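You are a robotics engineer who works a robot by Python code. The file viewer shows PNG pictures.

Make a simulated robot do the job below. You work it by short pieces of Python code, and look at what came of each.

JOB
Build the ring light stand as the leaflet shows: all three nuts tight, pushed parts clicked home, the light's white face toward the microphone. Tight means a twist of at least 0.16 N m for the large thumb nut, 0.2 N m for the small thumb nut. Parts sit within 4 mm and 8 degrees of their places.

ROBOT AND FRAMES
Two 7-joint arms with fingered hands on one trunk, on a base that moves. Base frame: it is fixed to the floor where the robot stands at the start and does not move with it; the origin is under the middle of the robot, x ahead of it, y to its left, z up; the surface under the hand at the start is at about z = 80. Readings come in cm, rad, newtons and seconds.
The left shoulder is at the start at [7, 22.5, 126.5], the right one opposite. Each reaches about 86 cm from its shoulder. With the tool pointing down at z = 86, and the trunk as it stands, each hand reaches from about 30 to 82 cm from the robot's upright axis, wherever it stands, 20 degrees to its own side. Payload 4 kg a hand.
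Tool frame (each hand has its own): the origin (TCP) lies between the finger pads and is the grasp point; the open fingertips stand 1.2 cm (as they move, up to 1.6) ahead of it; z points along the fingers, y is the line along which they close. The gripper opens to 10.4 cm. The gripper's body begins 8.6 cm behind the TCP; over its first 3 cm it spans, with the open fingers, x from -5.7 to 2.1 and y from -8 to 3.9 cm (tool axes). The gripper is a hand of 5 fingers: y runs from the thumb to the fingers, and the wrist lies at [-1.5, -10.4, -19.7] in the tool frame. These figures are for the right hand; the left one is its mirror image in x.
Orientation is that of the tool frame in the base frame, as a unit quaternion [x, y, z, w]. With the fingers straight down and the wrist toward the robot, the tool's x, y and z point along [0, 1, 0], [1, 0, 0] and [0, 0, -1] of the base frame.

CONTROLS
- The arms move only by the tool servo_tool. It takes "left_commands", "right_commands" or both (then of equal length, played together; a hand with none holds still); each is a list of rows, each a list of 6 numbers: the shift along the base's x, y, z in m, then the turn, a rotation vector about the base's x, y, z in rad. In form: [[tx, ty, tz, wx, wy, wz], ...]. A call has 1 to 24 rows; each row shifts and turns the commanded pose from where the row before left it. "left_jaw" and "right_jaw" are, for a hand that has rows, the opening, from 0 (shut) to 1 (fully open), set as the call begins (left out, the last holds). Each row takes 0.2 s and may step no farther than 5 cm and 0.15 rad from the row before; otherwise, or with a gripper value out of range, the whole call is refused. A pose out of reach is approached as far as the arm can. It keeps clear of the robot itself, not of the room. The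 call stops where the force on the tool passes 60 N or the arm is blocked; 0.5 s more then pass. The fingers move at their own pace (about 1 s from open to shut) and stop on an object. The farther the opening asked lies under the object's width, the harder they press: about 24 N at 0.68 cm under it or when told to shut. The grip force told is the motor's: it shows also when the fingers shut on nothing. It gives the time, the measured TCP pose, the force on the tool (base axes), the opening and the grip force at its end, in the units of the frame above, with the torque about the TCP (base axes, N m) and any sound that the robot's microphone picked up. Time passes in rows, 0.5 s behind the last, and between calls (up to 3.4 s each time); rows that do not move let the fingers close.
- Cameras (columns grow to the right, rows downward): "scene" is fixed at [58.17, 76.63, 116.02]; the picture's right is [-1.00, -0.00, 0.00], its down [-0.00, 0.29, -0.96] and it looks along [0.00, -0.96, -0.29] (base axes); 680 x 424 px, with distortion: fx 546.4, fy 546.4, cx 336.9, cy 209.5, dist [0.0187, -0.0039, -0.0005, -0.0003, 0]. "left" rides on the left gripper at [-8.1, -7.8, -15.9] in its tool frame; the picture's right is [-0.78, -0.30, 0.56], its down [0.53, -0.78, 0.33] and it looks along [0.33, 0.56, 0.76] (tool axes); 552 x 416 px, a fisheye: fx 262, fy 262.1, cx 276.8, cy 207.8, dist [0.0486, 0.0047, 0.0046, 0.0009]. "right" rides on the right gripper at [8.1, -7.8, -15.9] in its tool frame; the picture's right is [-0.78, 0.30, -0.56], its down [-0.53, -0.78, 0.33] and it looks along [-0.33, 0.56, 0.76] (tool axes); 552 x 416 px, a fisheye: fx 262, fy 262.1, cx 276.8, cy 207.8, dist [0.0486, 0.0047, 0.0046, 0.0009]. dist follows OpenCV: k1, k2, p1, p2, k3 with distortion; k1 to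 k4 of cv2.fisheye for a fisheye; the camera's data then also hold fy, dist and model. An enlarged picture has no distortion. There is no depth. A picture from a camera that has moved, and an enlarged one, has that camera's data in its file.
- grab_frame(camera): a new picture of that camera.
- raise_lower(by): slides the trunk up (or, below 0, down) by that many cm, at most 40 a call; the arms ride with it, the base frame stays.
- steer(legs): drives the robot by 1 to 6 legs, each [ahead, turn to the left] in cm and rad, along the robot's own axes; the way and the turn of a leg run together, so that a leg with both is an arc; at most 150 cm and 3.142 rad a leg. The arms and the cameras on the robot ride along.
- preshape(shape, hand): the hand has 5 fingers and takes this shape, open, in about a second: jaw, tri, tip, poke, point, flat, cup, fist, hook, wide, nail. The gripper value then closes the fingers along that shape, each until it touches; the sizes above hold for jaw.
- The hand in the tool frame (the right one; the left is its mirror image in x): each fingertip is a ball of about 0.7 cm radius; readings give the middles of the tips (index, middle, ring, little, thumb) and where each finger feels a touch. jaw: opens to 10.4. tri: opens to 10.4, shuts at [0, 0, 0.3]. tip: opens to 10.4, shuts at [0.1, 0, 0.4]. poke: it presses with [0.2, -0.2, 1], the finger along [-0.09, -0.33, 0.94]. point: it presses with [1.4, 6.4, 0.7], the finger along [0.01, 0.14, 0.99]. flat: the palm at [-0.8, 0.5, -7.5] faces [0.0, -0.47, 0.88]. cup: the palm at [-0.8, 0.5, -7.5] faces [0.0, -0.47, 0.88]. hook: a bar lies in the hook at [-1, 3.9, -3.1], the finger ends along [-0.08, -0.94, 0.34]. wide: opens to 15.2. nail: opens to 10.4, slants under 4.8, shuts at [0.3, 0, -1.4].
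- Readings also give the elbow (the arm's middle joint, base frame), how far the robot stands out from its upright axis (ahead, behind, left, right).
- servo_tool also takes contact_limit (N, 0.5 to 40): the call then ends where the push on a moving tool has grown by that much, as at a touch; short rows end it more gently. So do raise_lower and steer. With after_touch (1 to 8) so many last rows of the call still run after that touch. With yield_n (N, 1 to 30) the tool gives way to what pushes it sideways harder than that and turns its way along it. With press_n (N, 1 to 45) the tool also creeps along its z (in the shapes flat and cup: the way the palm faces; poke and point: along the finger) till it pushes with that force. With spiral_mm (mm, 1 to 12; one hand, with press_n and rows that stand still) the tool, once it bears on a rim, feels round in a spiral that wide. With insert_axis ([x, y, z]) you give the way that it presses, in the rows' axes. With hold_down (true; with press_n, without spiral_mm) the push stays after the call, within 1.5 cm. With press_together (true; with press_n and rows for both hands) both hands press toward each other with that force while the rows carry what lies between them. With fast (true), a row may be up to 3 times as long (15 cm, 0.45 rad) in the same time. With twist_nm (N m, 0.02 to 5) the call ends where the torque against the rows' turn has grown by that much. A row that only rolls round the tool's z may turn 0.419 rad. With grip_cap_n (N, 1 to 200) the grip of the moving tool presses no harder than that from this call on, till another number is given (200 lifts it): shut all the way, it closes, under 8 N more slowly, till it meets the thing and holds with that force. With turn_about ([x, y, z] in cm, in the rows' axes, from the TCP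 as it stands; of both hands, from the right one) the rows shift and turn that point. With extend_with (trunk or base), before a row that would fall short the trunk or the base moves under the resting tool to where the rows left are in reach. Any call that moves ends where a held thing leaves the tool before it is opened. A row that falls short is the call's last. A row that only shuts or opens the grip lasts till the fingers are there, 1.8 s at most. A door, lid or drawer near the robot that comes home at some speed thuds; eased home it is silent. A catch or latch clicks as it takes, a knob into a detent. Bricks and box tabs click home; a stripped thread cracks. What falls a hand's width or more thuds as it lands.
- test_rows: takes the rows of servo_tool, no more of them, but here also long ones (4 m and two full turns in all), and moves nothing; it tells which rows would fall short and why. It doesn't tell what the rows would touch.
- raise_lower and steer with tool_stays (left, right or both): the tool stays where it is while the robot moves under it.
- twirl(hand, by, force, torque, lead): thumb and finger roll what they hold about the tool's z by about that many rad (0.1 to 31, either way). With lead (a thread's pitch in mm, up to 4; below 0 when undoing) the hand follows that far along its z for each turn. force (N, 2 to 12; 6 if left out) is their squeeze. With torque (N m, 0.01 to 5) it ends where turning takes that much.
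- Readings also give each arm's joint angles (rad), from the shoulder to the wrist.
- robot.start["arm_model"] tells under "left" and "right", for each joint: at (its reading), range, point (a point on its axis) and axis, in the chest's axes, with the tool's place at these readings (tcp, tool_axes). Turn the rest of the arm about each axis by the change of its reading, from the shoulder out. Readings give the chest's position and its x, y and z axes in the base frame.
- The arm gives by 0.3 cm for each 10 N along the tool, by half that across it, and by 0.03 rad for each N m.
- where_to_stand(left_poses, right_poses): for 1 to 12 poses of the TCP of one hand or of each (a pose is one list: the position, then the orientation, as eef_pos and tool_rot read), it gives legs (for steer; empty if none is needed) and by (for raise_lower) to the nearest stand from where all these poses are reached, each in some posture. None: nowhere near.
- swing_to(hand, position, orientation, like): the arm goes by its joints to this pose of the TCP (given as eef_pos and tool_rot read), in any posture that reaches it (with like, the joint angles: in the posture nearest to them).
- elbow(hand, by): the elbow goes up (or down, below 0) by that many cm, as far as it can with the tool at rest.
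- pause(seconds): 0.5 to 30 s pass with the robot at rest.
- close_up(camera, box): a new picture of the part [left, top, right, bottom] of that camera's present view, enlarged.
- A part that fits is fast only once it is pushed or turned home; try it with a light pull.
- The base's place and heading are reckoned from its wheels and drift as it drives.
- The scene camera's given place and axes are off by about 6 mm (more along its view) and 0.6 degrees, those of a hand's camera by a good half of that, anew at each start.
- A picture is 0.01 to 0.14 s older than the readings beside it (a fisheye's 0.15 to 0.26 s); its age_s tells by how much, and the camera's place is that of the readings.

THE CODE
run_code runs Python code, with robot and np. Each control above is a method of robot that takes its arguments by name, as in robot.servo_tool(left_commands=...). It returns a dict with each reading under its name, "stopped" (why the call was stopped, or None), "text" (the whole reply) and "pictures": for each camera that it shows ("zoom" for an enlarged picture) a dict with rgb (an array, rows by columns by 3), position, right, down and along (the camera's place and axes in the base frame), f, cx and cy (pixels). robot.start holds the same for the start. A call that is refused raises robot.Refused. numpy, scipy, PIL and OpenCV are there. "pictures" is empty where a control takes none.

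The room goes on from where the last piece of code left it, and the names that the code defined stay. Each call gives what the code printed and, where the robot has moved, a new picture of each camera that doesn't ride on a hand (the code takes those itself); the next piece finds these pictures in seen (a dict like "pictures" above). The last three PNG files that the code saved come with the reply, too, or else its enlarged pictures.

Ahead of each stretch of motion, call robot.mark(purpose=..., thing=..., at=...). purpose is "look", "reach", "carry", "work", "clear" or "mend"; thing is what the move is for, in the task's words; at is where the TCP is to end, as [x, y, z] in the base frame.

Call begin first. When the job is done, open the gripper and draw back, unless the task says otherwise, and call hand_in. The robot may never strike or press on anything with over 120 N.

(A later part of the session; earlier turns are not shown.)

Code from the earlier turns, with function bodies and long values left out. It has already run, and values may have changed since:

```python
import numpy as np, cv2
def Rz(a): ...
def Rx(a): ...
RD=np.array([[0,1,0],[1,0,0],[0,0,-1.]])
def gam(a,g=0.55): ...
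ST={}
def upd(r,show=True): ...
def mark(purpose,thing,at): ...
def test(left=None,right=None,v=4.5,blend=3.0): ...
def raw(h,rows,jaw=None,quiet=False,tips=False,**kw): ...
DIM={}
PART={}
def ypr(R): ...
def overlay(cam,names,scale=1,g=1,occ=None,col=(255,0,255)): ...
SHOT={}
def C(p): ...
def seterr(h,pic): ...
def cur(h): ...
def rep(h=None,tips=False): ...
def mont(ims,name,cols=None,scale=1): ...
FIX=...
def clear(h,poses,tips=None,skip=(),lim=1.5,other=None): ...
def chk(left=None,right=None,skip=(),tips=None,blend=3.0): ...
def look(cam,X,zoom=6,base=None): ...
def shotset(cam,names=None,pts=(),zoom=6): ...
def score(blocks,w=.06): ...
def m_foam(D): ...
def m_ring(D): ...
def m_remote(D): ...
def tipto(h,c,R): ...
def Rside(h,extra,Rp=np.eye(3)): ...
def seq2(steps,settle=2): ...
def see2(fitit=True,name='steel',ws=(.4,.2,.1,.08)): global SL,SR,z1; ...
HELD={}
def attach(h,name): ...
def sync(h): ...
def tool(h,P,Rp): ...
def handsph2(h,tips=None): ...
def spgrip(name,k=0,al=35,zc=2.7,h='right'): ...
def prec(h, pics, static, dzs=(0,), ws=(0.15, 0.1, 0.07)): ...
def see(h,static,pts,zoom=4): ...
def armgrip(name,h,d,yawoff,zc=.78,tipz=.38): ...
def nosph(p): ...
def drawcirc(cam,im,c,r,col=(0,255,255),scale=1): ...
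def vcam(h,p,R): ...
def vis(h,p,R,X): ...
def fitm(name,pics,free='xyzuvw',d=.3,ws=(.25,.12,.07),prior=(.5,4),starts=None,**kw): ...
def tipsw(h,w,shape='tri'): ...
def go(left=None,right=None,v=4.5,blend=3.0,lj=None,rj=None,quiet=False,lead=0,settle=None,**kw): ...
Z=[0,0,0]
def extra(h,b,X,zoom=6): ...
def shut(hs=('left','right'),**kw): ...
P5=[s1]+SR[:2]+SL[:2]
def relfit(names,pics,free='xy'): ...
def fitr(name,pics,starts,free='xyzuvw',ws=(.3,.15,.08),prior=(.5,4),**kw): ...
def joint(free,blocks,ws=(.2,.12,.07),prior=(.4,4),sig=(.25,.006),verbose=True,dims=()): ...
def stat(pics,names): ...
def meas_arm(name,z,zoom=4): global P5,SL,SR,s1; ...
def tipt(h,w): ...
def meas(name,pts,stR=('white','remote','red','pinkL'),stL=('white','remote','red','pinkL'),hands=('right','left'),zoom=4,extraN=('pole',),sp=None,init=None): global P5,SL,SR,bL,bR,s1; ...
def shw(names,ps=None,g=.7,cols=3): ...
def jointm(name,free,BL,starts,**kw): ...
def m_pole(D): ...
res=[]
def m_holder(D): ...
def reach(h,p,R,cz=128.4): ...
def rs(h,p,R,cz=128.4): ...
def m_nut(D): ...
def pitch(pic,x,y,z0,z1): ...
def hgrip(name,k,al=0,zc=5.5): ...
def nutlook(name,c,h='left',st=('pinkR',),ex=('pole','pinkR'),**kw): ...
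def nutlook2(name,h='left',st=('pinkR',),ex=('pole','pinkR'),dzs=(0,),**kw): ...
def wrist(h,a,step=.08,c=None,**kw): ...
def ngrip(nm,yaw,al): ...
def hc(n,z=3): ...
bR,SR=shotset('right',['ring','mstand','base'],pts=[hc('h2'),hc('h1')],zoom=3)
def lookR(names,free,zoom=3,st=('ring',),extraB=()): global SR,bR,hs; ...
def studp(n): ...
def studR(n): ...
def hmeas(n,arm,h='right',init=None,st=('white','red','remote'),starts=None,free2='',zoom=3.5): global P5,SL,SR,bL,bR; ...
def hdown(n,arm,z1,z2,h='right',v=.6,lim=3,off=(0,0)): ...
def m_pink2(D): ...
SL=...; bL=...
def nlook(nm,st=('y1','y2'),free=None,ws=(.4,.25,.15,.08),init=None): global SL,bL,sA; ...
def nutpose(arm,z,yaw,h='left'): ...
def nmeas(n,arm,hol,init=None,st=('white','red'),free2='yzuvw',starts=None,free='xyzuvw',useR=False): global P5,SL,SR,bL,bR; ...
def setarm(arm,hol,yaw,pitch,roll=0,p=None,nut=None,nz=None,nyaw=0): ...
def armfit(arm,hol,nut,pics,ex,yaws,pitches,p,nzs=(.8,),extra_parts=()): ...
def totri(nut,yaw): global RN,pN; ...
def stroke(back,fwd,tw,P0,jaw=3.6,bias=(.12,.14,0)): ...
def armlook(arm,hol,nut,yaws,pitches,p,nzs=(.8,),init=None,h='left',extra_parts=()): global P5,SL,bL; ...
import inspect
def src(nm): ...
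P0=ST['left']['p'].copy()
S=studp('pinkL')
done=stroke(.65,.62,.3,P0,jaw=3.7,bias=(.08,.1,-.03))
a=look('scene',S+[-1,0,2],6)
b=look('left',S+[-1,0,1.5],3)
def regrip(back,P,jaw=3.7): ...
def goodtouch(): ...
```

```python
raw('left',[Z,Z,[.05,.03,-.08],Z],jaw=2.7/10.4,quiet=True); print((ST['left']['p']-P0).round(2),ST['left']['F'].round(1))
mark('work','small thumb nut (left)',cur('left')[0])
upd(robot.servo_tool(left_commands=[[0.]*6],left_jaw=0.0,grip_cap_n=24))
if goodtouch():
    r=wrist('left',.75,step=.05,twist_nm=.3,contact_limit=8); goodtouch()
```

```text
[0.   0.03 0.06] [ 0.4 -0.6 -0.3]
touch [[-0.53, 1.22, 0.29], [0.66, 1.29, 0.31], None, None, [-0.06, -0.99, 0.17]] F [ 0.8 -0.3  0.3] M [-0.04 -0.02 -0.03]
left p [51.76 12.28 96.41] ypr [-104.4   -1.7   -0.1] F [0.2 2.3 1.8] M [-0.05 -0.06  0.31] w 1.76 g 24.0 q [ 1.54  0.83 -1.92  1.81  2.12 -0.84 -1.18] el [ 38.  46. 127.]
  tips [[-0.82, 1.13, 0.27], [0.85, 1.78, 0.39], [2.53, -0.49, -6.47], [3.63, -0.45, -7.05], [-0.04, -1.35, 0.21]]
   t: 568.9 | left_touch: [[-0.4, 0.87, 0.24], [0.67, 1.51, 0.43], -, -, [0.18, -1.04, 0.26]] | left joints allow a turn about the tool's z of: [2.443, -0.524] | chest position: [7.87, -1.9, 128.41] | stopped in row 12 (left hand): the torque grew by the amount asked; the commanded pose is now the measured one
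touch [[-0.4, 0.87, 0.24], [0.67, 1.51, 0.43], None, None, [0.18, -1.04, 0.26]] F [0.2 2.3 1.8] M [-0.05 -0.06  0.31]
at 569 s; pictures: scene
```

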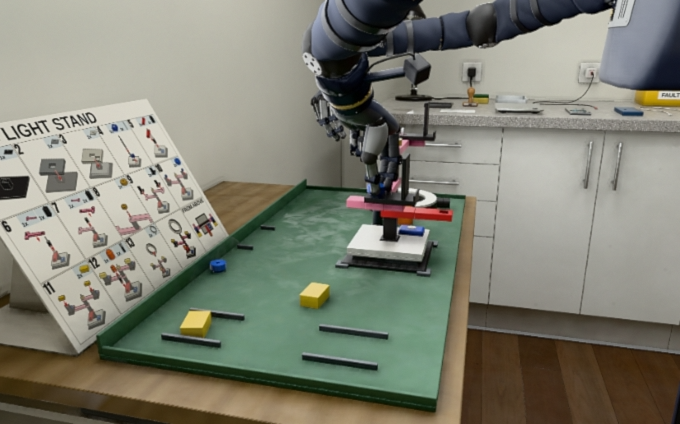

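```python
a=look('scene',S+[-1,0,2],6); b=look('left',S+[-1,0,1.5],3)
mont([gam(a['rgb'],.6),gam(b['rgb'],.6)],'b.png',2,scale=1.3)
print(PART['nutB']['p'].round(2),ypr(PART['nutB']['R']).round(1))
pg,Rg=ngrip('nutB',-76.5,14); print(pg.round(2))
pl,Rl=cur('left')
clear('left',[(pg,Rg),(pg+[0,0,3],Rg)],tipt('left',3.4))
print(rs('left',pg,Rg))
for n in ['y1','y2','mic','foam','ring','h1','h2','pinkL','pinkR','nutA','nutL']: print(n,PART[n]['p'].round(2),ypr(PART[n]['R']).round(1))
print({k:v for k,v in FIX.items()}.keys())
```

```text
[78.01 12.81 80.83] [-1.5  0.   0. ]
[77.93 12.79 82.07]
clear left {'nutB': (0.44, 'thumb8', 0), 'floor': (0.15, 'index8', 0), 'backwall': (0.82, 'index8', 0)}
(0.0, 0.42)
y1 [71.85 31.57 80.83] [14.1 -0.  -0. ]
y2 [59.46 19.56 80.83] [-6.  0. -0.]
mic [ 56.27 -13.14  80.93] [0. 0. 0.]
foam [ 51.66 -19.17  80.83] [0. 0. 0.]
ring [ 54.05 -31.12  80.83] [3.2 0.  0. ]
h1 [51.49 12.07 94.44] [ 1.2 -0.5 -1.5]
h2 [ 52.03 -13.19  99.16] [0.9 0.1 3.1]
pinkL [51.88 -0.62 93.48] [91.7  1.1 -0.3]
pinkR [51.95 -0.59 98.71] [-89.8   3.4  -0.2]
nutA [51.5  12.04 95.17] [ 0.3 -0.5 -1.5]
nutL [51.92 -0.66 99.9 ] [13.2  0.   0. ]
dict_keys(['floor', 'backwall', 'rail1', 'rail2', 'rail3', 'rail4', 'rail5', 'rail6', 'lwall', 'rwall'])
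at 569 s; pictures: b.png
```

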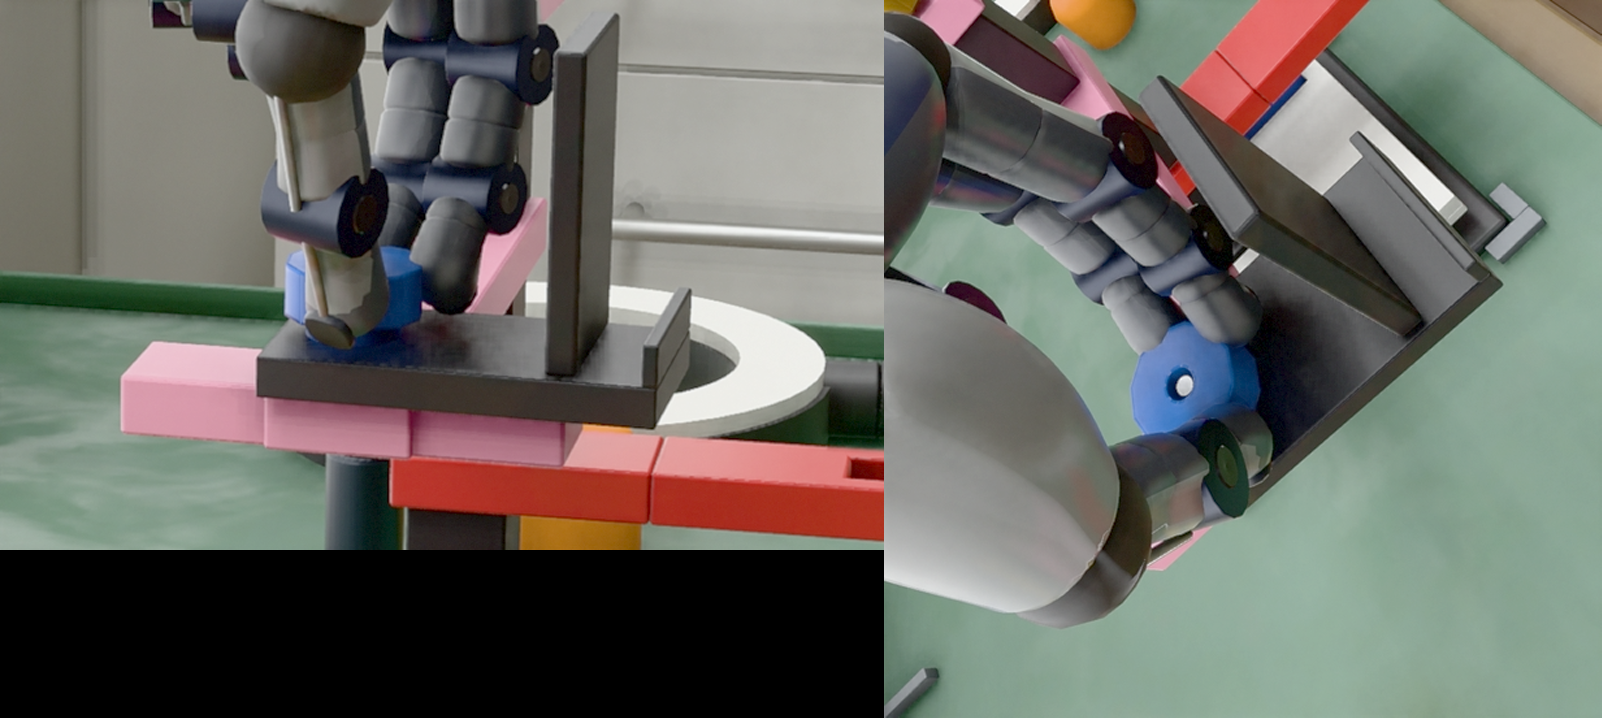

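```python
pl,Rl=cur('left')
mark('clear','small thumb nut (left)',pl+[1,0,3.5])
raw('left',[Z,Z],jaw=3.8/10.4,quiet=True); print(ST['left']['F'].round(1))
ph=pg+[-.3,0,4.0]
wl=[(pl+[.3,0,2.6],Rz(6)@Rl),(np.array([60,12.5,99.]),Rz(-88)@Rx(5)@RD),(np.array([74,12.8,92.]),Rg),(ph,Rg)]
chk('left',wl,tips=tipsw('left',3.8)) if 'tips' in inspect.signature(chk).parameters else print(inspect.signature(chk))
r=test(wl)
```

```text
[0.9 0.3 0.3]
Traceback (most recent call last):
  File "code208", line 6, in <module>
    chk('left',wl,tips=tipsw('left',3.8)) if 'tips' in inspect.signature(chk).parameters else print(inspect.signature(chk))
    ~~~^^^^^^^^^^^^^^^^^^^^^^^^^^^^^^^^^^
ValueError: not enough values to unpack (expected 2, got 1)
at 571 s; pictures: scene
```

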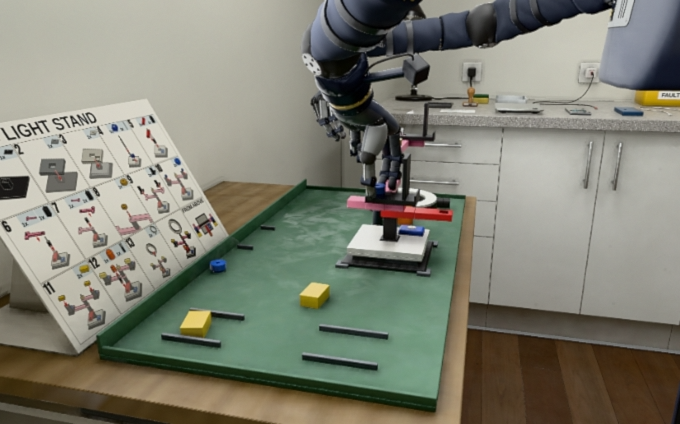

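```python
setarm('pinkL','h1',88.5,1.1,nut='nutA',nz=.77)
chk(wl); r=test(wl)
if 'every row' in r['text']:
    mark('reach','small thumb nut (right)',pg)
    go(wl,v=4.5,blend=2.0)
    upd(robot.preshape(shape='tip',hand='left')); rep('left',True)
    nlook('nutB',free={'nutB':'xy'},init=[0.05,-.05,0,0,0,0])
    print(PART['nutB']['p'].round(2))
```

```text
clear left {'pinkL': (1.07, 'middle8', 0), 'nutA': (0.45, 'middle8', 0), 'h1': (0.1, 'index8', 0)}
12 rows: every row is in reach
left fingertips at the last pose, as now bent (base frame): [[77.5, -8.1, 85.6], [79.2, -8.1, 86.0], [79.4, -4.8, 92.2], [80.4, -4.7, 93.1], [78.3, -2.8, 85.9]]
left p [77.59 12.56 85.93] ypr [-76.6  -0.1  13.9] F [-0.7 -0.6  0.1] M [-0.01  0.01 -0.01] w 3.76 g 0.1 q [ 1.24  0.33 -1.71  0.72  2.15 -0.68 -1.39] el [ 45.  32. 118.]
   t: 573.5 | left_mean force: [0.2, 0.12, -0.1] | right_mean force: [-0.22, -0.09, 0.14] | left joints allow a turn about the tool's z of: [0.175, -0.349] | chest position: [7.9, -1.95, 128.46]
left p [77.59 12.58 85.94] ypr [-76.6  -0.1  13.9] F [ 0.6 -0.8 -0.1] M [ 0.02 -0.03 -0.02] w 9.81 g 0.0 q [ 1.24  0.33 -1.71  0.72  2.15 -0.68 -1.39] el [ 45.  32. 118.]
  tips [[-0.02, 5.73, 0.31], [0.86, -0.35, -4.26], [2.47, -0.67, -5.52], [3.59, -0.81, -6.19], [0.04, -5.76, 0.15]]
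   t: 574.4 | chest position: [7.89, -1.94, 128.46]
nutB [77.992 12.832 80.831] [-1.47  0.    0.  ]
score 35 {'left130': ([0.24, -0.2, 0.01], [-1.5, -1.0, -1.0])} {}
err left [ 0.25 -0.23  0.03] [-1.5 -1.  -1. ]
tips-nut (tool yaw frame) [[6.07, -0.36, 4.94], [-5.42, -0.34, 5.12]]
[77.99 12.83 80.83]
at 574 s; pictures: scene, b.png
```

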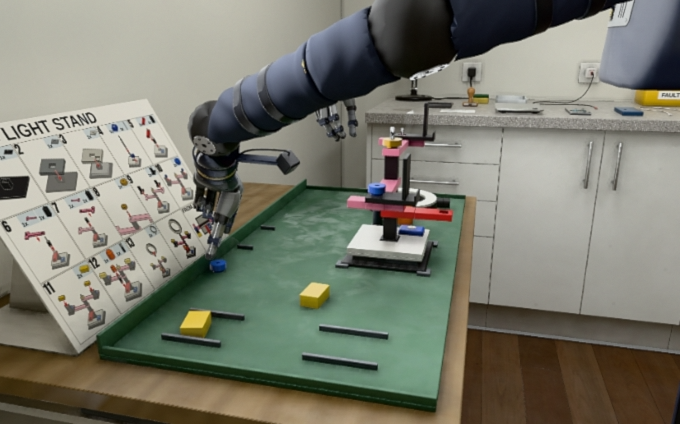

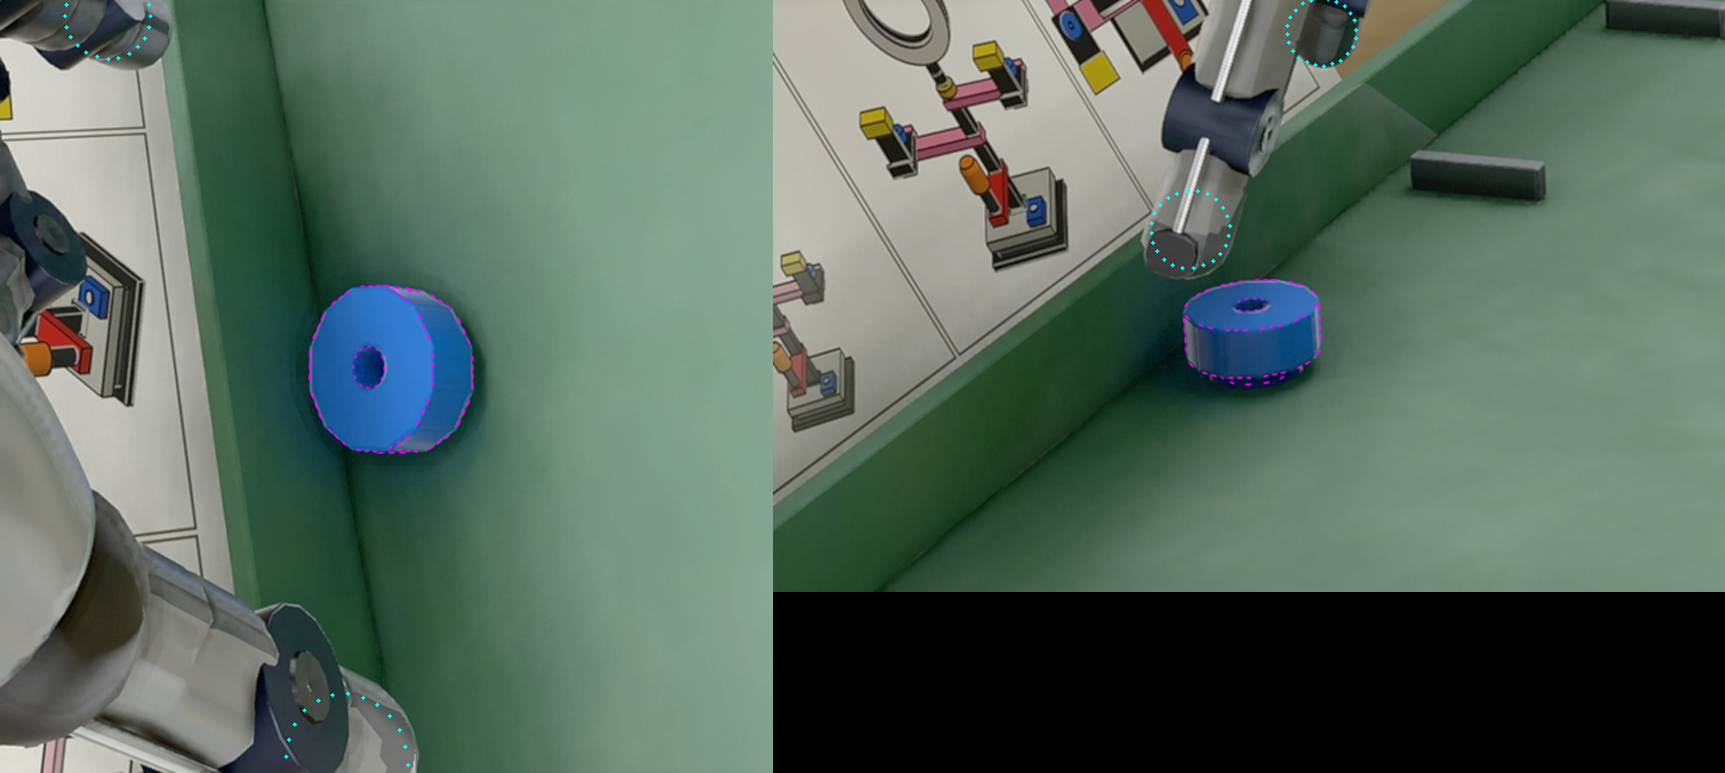

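```python
pg,Rg=ngrip('nutB',-76.5,14)
go([(pg+[-.03,.05,1.6],Rg),(pg+[0,0,.03],Rg)],v=.8,blend=.5,lj=3.4/10.4,lead=1,contact_limit=4)
nlook('nutB')
```

```text
left p [77.88 12.98 82.24] ypr [-76.3   0.1  13.9] F [-0.3  0.2  0.2] M [-0.01 -0.01  0.01] w 3.63 g 0.0 q [ 1.14  0.23 -1.61  0.5   2.18 -0.73 -1.56] el [ 45.  28. 115.]
   t: 578.6 | left_mean force: [-0.27, 0.14, -0.03] | right_mean force: [-0.04, -0.06, -0.14] | left joints allow a turn about the tool's z of: [0.0, -0.349] | chest position: [7.9, -1.95, 128.46]
score 24 {'left131': ([0.23, -0.18, -0.05], [-0.4, -0.9, -0.7])} {}
err left [ 0.24 -0.2  -0.03] [-0.4 -0.9 -0.7]
tips-nut (tool yaw frame) [[2.08, 0.0, 1.0], [-2.73, 0.01, 1.12]]
at 579 s; pictures: scene, b.png
```

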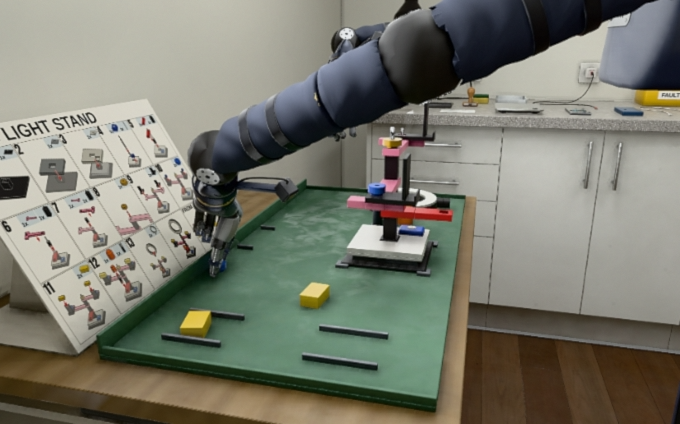

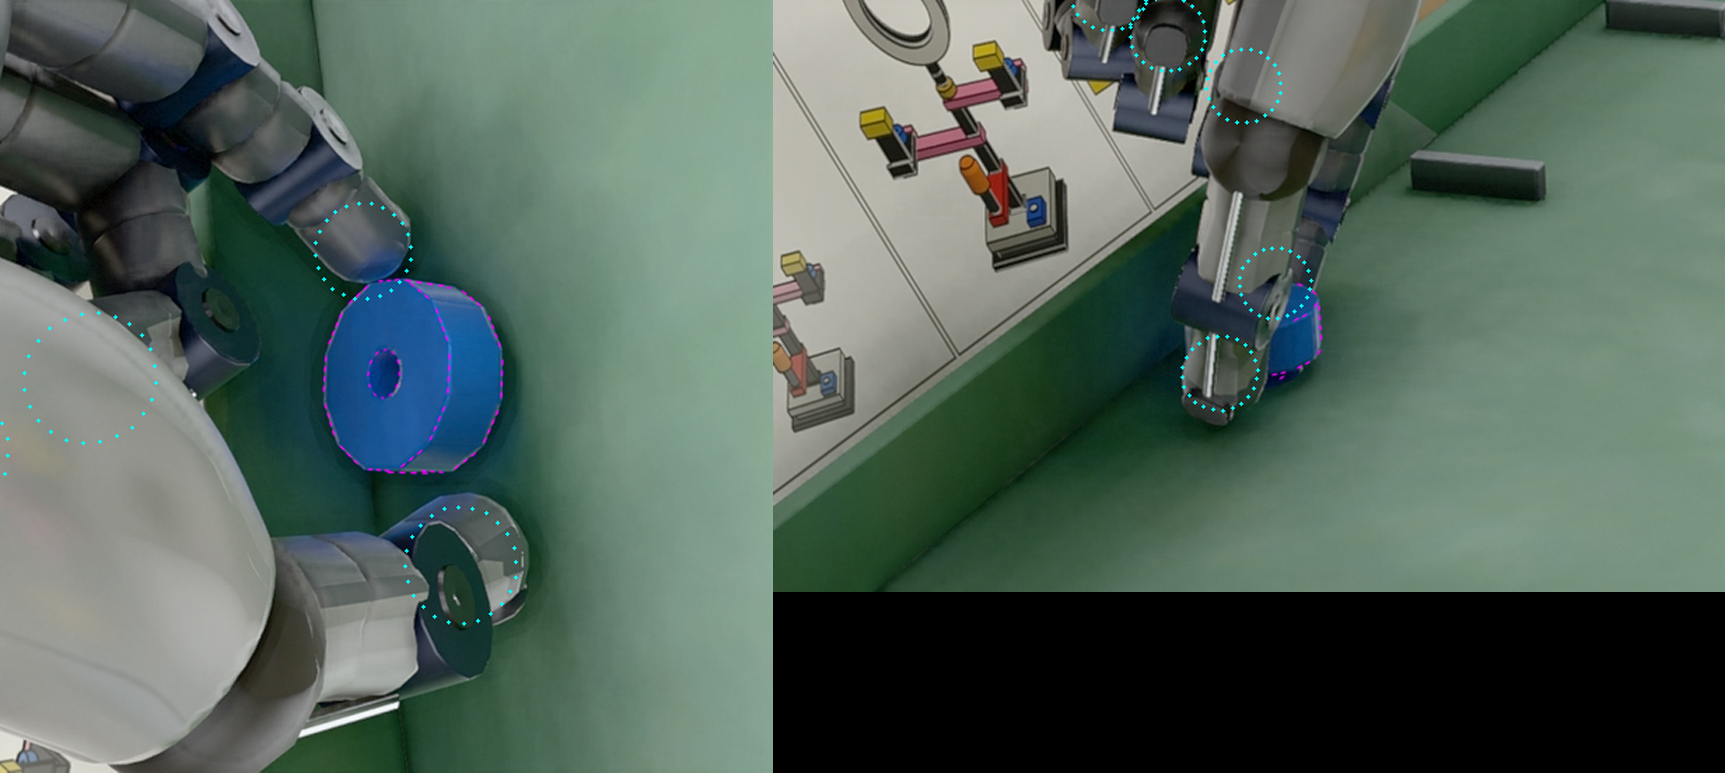

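```python
d=Rz(-76.5)@np.array([.12,0,0])+[0,0,-.13]
raw('left',[d*.5,d*.5,Z],quiet=True,contact_limit=3)
shut(['left'],grip_cap_n=12)
nlook('nutB',free={'nutB':'xyzuvw'})
print(PART['nutB']['p'].round(2),ypr(PART['nutB']['R']).round(1))
```

```text
left p [78.02 12.84 82.13] ypr [-76.3   0.   13.9] F [-0.5 -0.8  2.7] M [-0.06 -0.   -0.01] w 2.19 g 2.5 q [ 1.14  0.23 -1.61  0.49  2.18 -0.73 -1.57] el [ 45.  28. 115.]
  tips [[0.06, 2.03, 0.39], [0.92, -0.41, -4.73], [2.47, -0.67, -5.52], [3.67, -0.79, -6.1], [-0.02, -1.69, 0.31]]
   t: 580.3 | left_mean force: [0.12, -0.79, 0.92] | left_touch: [[-0.19, 1.98, 0.98], -, -, -, [0.08, -1.13, 0.25]] | right_mean force: [-0.25, 0.1, -0.03] | left joints allow a turn about the tool's z of: [0.0, -0.349] | chest position: [7.84, -1.95, 128.35]
nutB [77.966 12.819 80.923] [-1.52 -0.33 -0.52]
score 21 {'left132': ([0.25, 0.05, 0.12], [0.0, -2.9, 1.1])} {}
err left [0.29 0.06 0.16] [ 0.  -2.9  1.1]
tips-nut (tool yaw frame) [[1.78, 0.32, 1.03], [-1.94, 0.22, 1.09]]
[77.97 12.82 80.92] [-1.5 -0.3 -0.5]
at 580 s; pictures: scene, b.png
```

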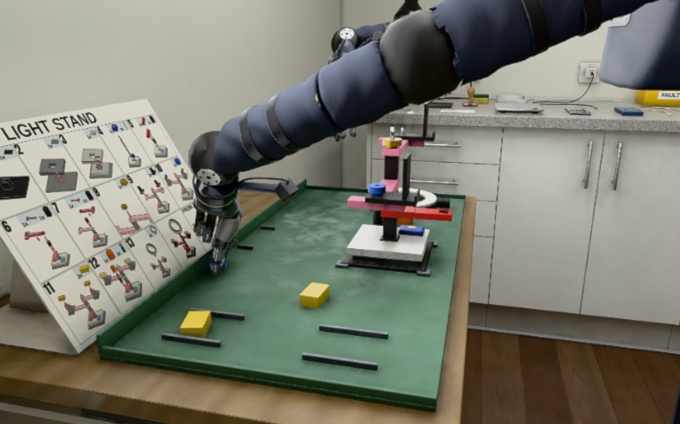

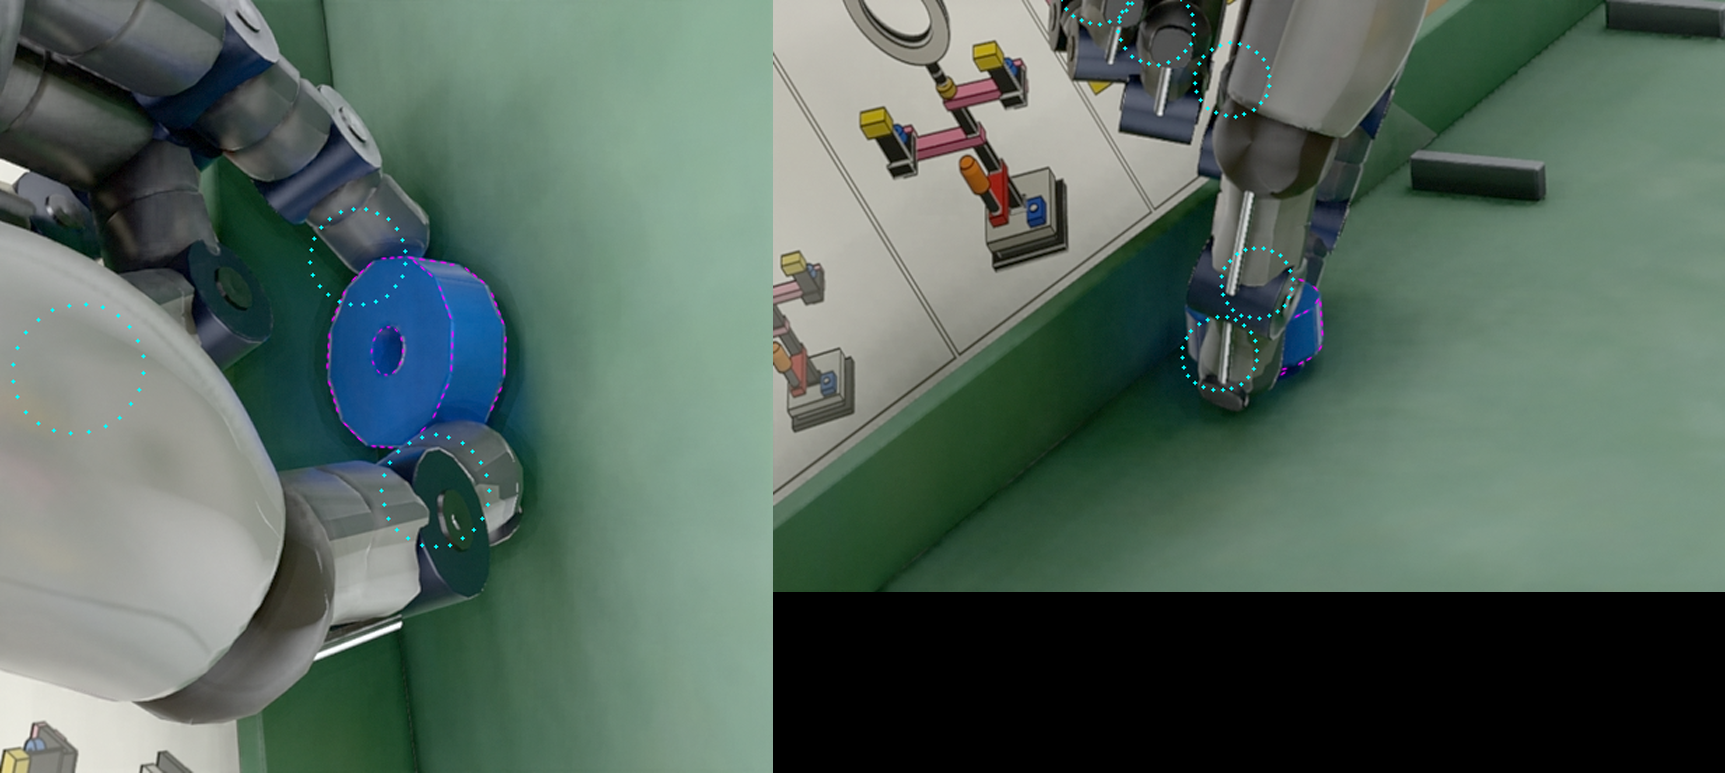

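```python
raw('left',[[0,0,.06],[0,0,.06],Z,Z,Z],tips=True)
nlook('nutB',free={'nutB':'xyzuvw'},init=[.23,-.15,0,0,0,0])
print(PART['nutB']['p'].round(2),ypr(PART['nutB']['R']).round(1))
```

```text
left p [77.96 13.11 82.3 ] ypr [-76.2   0.1  14.1] F [-0.5  0.4  0.9] M [-0.03 -0.01  0.  ] w 2.0 g 5.8 q [ 1.14  0.23 -1.61  0.49  2.18 -0.73 -1.56] el [ 44.  28. 115.]
  tips [[-0.03, 1.78, 0.4], [0.84, -0.19, -5.72], [2.51, -0.66, -6.41], [3.73, -0.58, -6.9], [-0.02, -1.69, 0.31]]
   t: 581.8 | left_mean force: [-0.05, -0.2, -0.14] | left_touch: [[-0.03, 1.3, 0.39], -, -, -, [0.1, -1.14, 0.36]] | right_mean force: [0.02, -0.06, -0.18] | left joints allow a turn about the tool's z of: [0.0, -0.349] | chest position: [7.89, -1.93, 128.35]
nutB [77.948 13.04  81.016] [-1.4   0.1  -0.35]
score 19 {'left133': ([0.06, -0.11, 0.07], [-1.1, -1.0, -0.7])} {}
err left [ 0.07 -0.13  0.09] [-1.1 -1.  -0.7]
tips-nut (tool yaw frame) [[1.85, -0.16, 0.81], [-1.62, -0.18, 0.91]]
[77.95 13.04 81.02] [-1.4  0.1 -0.4]
at 582 s; pictures: scene, b.png
```

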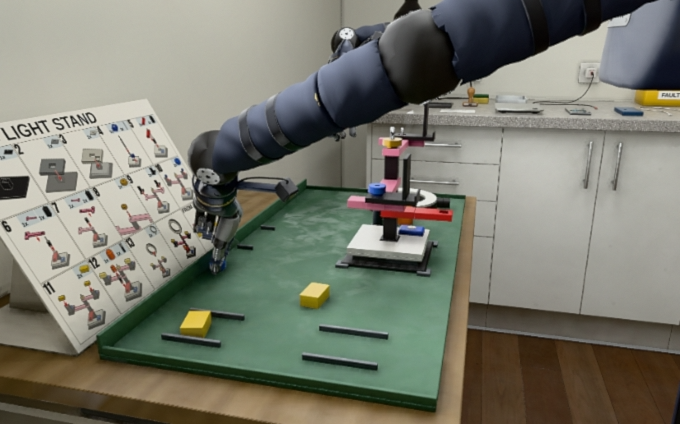

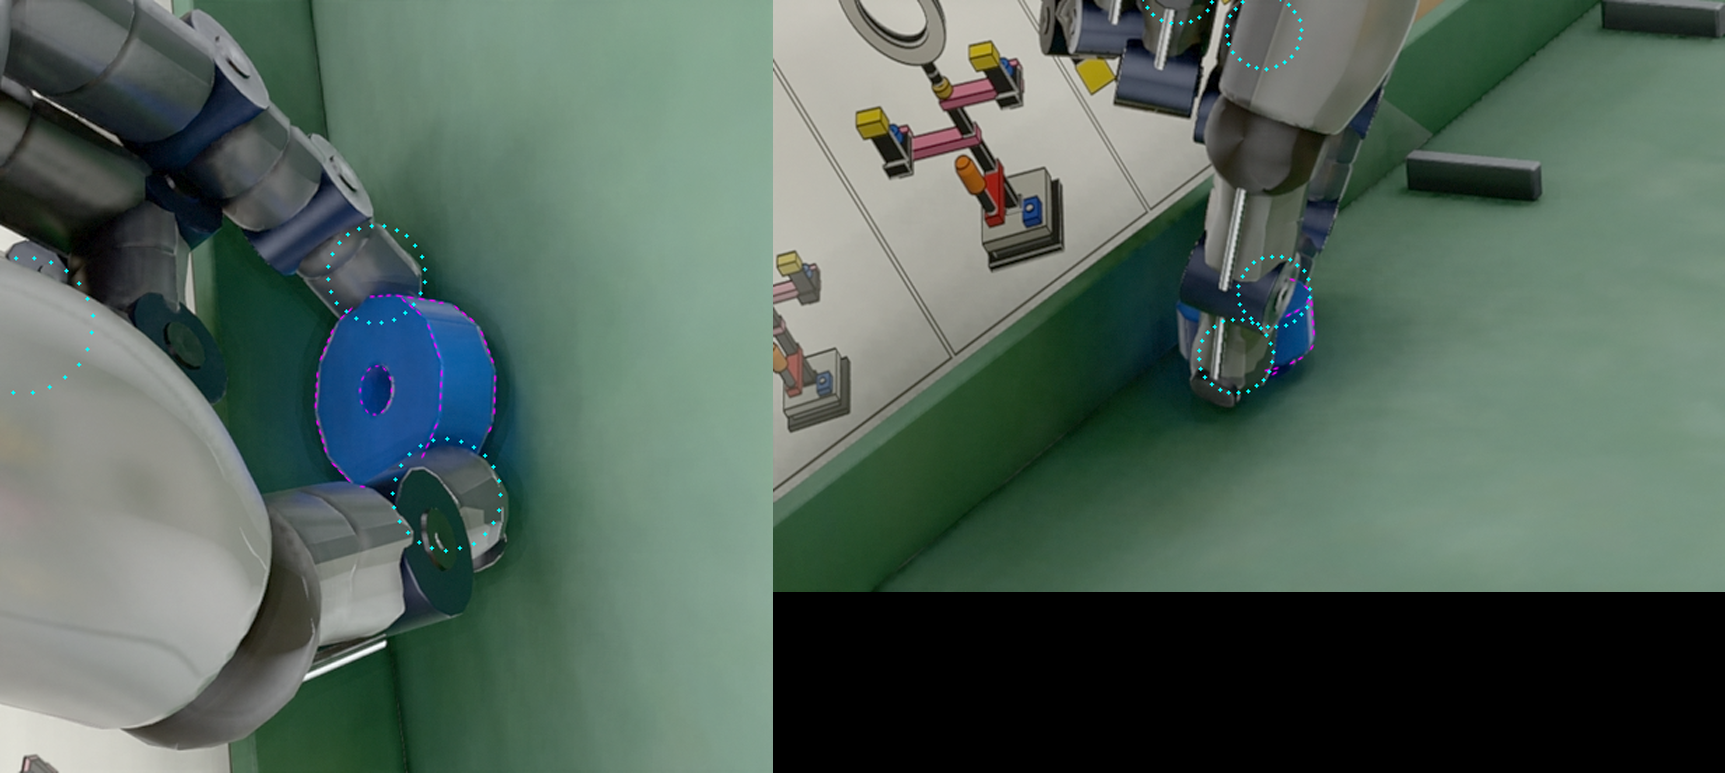

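```python
attach('left','nutB'); print(HELD['left'][1].round(2))
print(DIM['pink'])
pt_,Rt_=nutpose('pinkR',3.0,-90); print(pt_.round(2),ypr(Rt_@RD.T).round(1),rs('left',pt_,Rt_))
pl,Rl=cur('left')
wl=[(pl+[-.3,0,3],Rl),(np.array([66,2,102.]),Rz(-84)@Rx(13)@RD),(pt_+[3.5,1,2.5],Rt_),(pt_+[0,0,1.2],Rt_),(pt_,Rt_)]
chk(wl,skip=('nutB',),blend=2); r=test(wl,blend=2)
for z in (1.2,.8):
    clear('left',[nutpose('pinkR',z,-90)],skip=('nutB',),lim=2.5)
vis('left',pt_,Rt_,studp('pinkR')+[0,0,1.5])
```

```text
[-0.07 -0.07  1.23]
{'x0': np.float64(-1.3920851810740735), 'x1': np.float64(13.950820671716503), 'w': np.float64(2.818770680287328), 't': np.float64(1.0769128259695806), 'h': np.float64(1.465645886793898), 'sx': 12.62, 'tw': np.float64(2.3999040688279982), 'tl': np.float64(8.428372324574228), 'k': np.float64(1.1564908390901583), 'kz': np.float64(1.7494696245274226), 'r': 0.3, 'sz': 3.1}
[ 51.79 -13.59 103.35] [-90.    3.8  13.9] (0.0, 0.58)
clear left {'pinkR': (1.14, 'held', 29), 'floor': (0.18, 'held', 0), 'backwall': (0.83, 'held', 0)}
16 rows: every row is in reach
left fingertips at the last pose, as now bent (base frame): [[46.9, -26.8, 102.8], [46.6, -25.0, 109.1], [48.1, -25.2, 110.2], [49.1, -25.4, 110.9], [47.7, -23.4, 103.2]]
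clear left {'pinkR': (0.38, 'held', 0), 'h2': (0.43, 'held', 0)}
clear left {'pinkR': (0.23, 'held', 0), 'h2': (0.03, 'held', 0)}
Traceback (most recent call last):
  File "code214", line 9, in <module>
    vis('left',pt_,Rt_,studp('pinkR')+[0,0,1.5])
    ~~~^^^^^^^^^^^^^^^^^^^^^^^^^^^^^^^^^^^^^^^^^
  File "code89", line 9, in vis
    q=vcam(h,np.array(p,float),R); X=np.array(X,float); print(np.round(p,1),q['position'].round(1),project(q,X).round(0).tolist(),hidden(X,q,[]))
                                                                                                                                  ~~~~~~^^^^^^^^
numpy.exceptions.AxisError: axis 1 is out of bounds for array of dimension 1
at 582 s; pictures: scene
```

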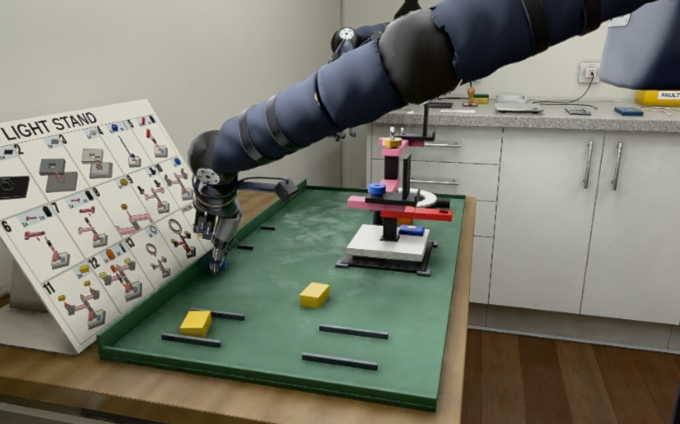

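```python
pt_,Rt_=nutpose('pinkR',2.75,-90)
wl=[(pl+[-.3,0,3],Rl),(np.array([66,2,102.]),Rz(-84)@Rx(13)@RD),(pt_+[3.5,1,2.8],Rt_),(pt_+[0,0,1.4],Rt_),(pt_,Rt_)]
mark('carry','small thumb nut (right)',nutpose('pinkR',1.2,-90)[0])
go(wl,v=4,blend=2); rep('left',True); sync('left')
S=studp('pinkR'); c=S+[0,0,2.3]
a=look('scene',c,6); b=look('left',c,4); d=look('right',c,4)
mont([overlay(C(p),['nutB','pinkR','h2'],1,.6) for p in (a,b,d)],'b.png',3)
```

```text
left p [ 51.68 -13.53 103.13] ypr [-90.3   3.7  13.8] F [-0.7 -0.1  0.6] M [-0.   -0.04  0.04] w 1.94 g 5.1 q [ 1.86  0.08 -2.02  1.79  1.39 -0.55  0.21] el [ 47.  24. 137.]
   t: 585.7 | left_mean force: [0.1, 0.02, -0.17] | left_touch: [[-0.1, 1.4, 0.42], -, -, -, [0.02, -1.08, 0.22]] | right_mean force: [0.25, 0.01, -0.08] | left joints allow a turn about the tool's z of: [0.0, 0.0] | chest position: [7.83, -1.86, 128.45]
left p [ 51.68 -13.53 103.13] ypr [-90.3   3.7  13.8] F [-0.7 -0.1  0.6] M [-0.   -0.04  0.04] w 1.94 g 5.1 q [ 1.86  0.08 -2.02  1.79  1.39 -0.55  0.21] el [ 47.  24. 137.]
  tips [[-0.05, 1.86, 0.46], [0.82, -0.3, -5.77], [2.45, -0.54, -6.47], [3.73, -0.63, -7.05], [-0.03, -1.57, 0.29]]
   t: 585.7 | left_mean force: [0.1, 0.02, -0.17] | left_touch: [[-0.1, 1.4, 0.42], -, -, -, [0.02, -1.08, 0.22]] | right_mean force: [0.25, 0.01, -0.08] | left joints allow a turn about the tool's z of: [0.0, 0.0] | chest position: [7.83, -1.86, 128.45]
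at 586 s; pictures: scene, b.png
```

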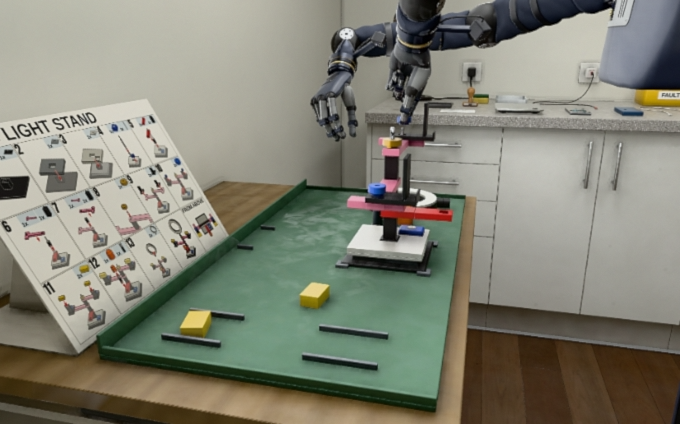

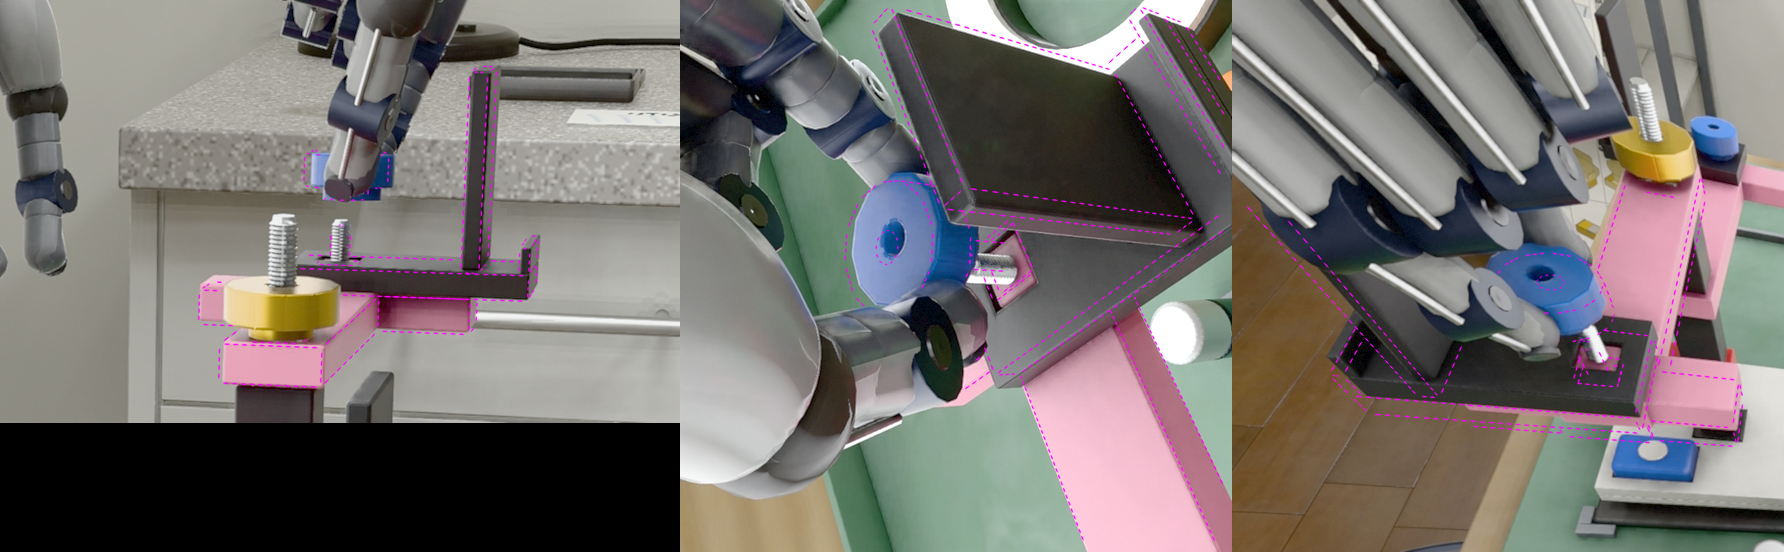

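```python
print(RINIT, SHOT[bR['shot']])
bR,SR=shotset('right',['white','nutL'],pts=[c],zoom=4)
for p in SR: p['occ']=list(PART)
BLr=[(SR[0],'pinkR'),(SR[0],'h2')]+stat(SR,['white','nutL','remote'])
res=[]
for dz in (-.6,-.3,0,.3):
    for dy in (-.3,0,.3):
        SHOT[bR['shot']]=np.array([0,dy,dz,0,0,0.]); joint({},BLr,ws=(.5,.3,.15),verbose=False); res.append((score(BLr,.1),SHOT[bR['shot']].copy()))
res.sort(key=lambda t:-t[0]); print([(round(s),v.round(2).tolist()) for s,v in res[:3]])
RINIT=res[0][1].copy(); SHOT[bR['shot']]=RINIT.copy()
mont([overlay(C(p),['nutB','pinkR','h2','white','nutL','remote'],1,.6) for p in SR],'b.png',3)
```

```text
Traceback (most recent call last):
  File "code216", line 1, in <module>
    print(RINIT, SHOT[bR['shot']])
          ^^^^^
NameError: name 'RINIT' is not defined
at 586 s; pictures: none, as the robot has not moved
```

```python
print(SHOT[bR['shot']].round(3))
bR,SR=shotset('right',['white','nutL'],pts=[c],zoom=4)
for p in SR: p['occ']=list(PART)
BLr=[(SR[0],'pinkR'),(SR[0],'h2')]+stat(SR,['white','nutL','remote'])
res=[]
for dz in (-.6,-.3,0,.3):
    for dy in (-.3,0,.3):
        SHOT[bR['shot']]=np.array([0,dy,dz,0,0,0.]); joint({},BLr,ws=(.5,.3,.15),verbose=False); res.append((score(BLr,.1),SHOT[bR['shot']].copy()))
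res.sort(key=lambda t:-t[0]); print([(round(s),v.round(2).tolist()) for s,v in res[:3]])
RINIT=res[0][1].copy(); SHOT[bR['shot']]=RINIT.copy()
mont([overlay(C(p),['nutB','pinkR','h2','white','nutL','remote'],1,.6) for p in SR],'b.png',3)
```

```text
[-0.016  0.141 -0.06  -0.003  0.001 -0.003]
[(128, [0.04, -0.45, -0.36, 0.0, 0.0, -0.0]), (127, [0.05, -0.45, -0.35, 0.0, 0.0, -0.0]), (127, [0.04, -0.44, -0.35, 0.0, 0.0, -0.0])]
at 586 s; pictures: b.png
```

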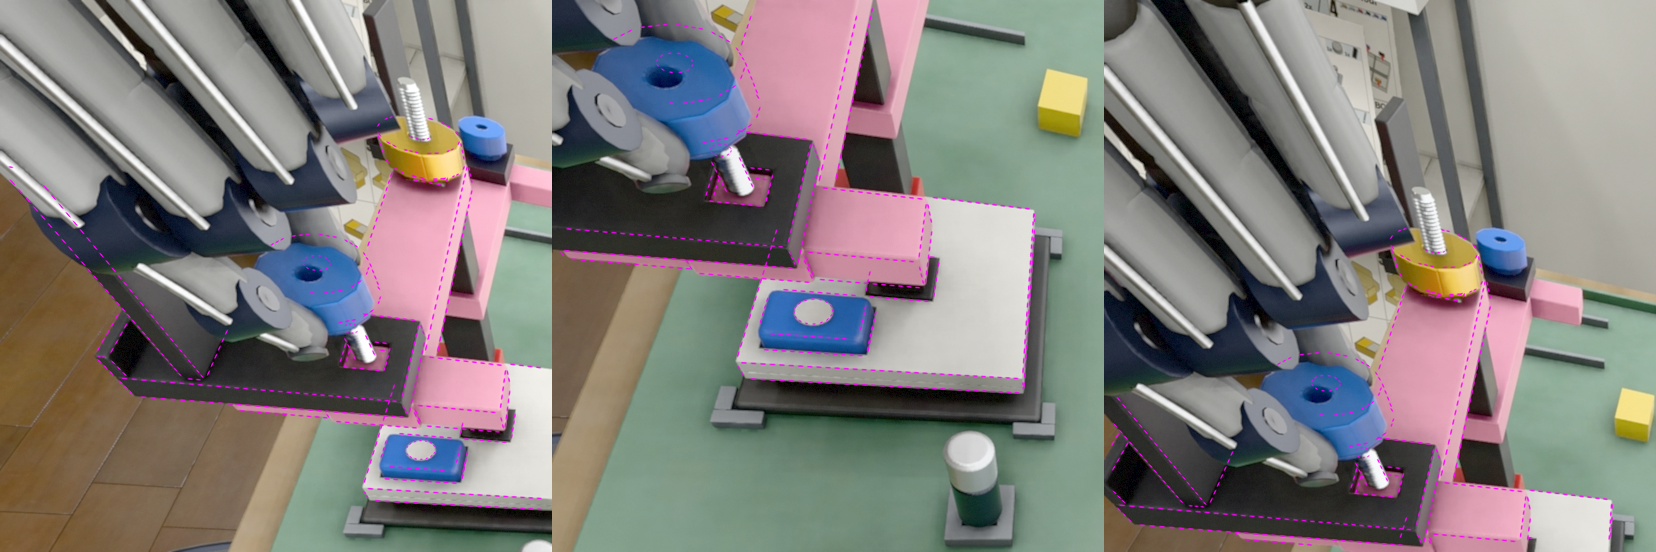

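```python
seterr('right',bR)
def nmeas3(n,arm,hol,init,starts=None,free2='xyzuvw',free='xyzuvw'):
    global bL,SL,P5,bR,SR
    S=studp(arm); q=PART[n]['p'].copy(); Rq=PART[n]['R'].copy(); c=(S+[0,0,1]+q+[0,0,.7])/2
    bL,SL=shotset('left',['white','ring'],pts=[c,S+[-3.5,0,2]],zoom=4); SHOT[bL['shot']]=np.array(init,float)
    s1=look('scene',c+[-1,0,0],6)
    bR,SR=shotset('right',['white','nutL'],pts=[c],zoom=5); SHOT[bR['shot']]=RINIT.copy()
    P5=[s1,SL[0],SR[0]]
    BL=[(p,k) for p in P5+SL[1:2] for k in (n,arm,hol)]+stat(SL,['white','ring','nutL'])+stat(SR,['white','nutL','remote'])
    joint({arm:free2,hol:'xyzuvw'},[b for b in BL if b[1]!=n],ws=(.35,.2,.1),prior=(.3,3),verbose=False)
    jointm(n,free,BL,starts or [(q+d,Rq) for d in ([0,0,0],[-.2,0,0],[-.2,-.25,0],[0,-.25,-.1],[0,.25,0])],ws=(.3,.15,.08),prior=(.5,8))
    seterr('left',bL)
    print('nut-stud',((PART[n]['p']-studp(arm))@studR(arm)).round(3),'axis',(PART[n]['R'][:,2]@studR(arm)).round(3),'holder',((PART[hol]['p']-studp(arm))@studR(arm)).round(2),ypr(studR(arm).T@PART[hol]['R']).round(1),'arm',PART[arm]['p'].round(2),ypr(PART[arm]['R']).round(1))
    mont([overlay(C(p),[n,arm,hol],1,.6) for p in P5],'b.png',3)
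nmeas3('nutB','pinkR','h2',[0,-.15,0,0,0,0])
```

```text
err right [ 0.01 -0.43 -0.36] [ 1.2  1.9 -0.8]
565 [ 51.66 -13.64 101.89] [-16.1   1.7   4.7]
564 [ 51.67 -13.64 101.89] [-16.2   1.6   4.5]
563 [ 51.66 -13.64 101.89] [-15.7   1.9   4.7]
560 [ 51.74 -13.58 101.88] [-15.1   1.2   5.2]
550 [ 51.88 -13.32 101.9 ] [-15.5   1.9   2.5]
{'left135': ([0.14, -0.32, -0.18], [-1.0, 0.3, -0.9]), 'right136': ([-0.09, -0.3, -0.16], [-4.2, -1.8, -1.4])}
err left [ 0.13 -0.34 -0.17] [-1.   0.3 -0.9]
nut-stud [-0.319 -0.28   2.586] axis [ 0.006 -0.039  0.999] holder [ 0.01  0.04 -0.04] [-0.1 -0.5 -0. ] arm [51.86 -0.57 98.74] [-89.4   2.7   0.1]
at 586 s; pictures: b.png
```

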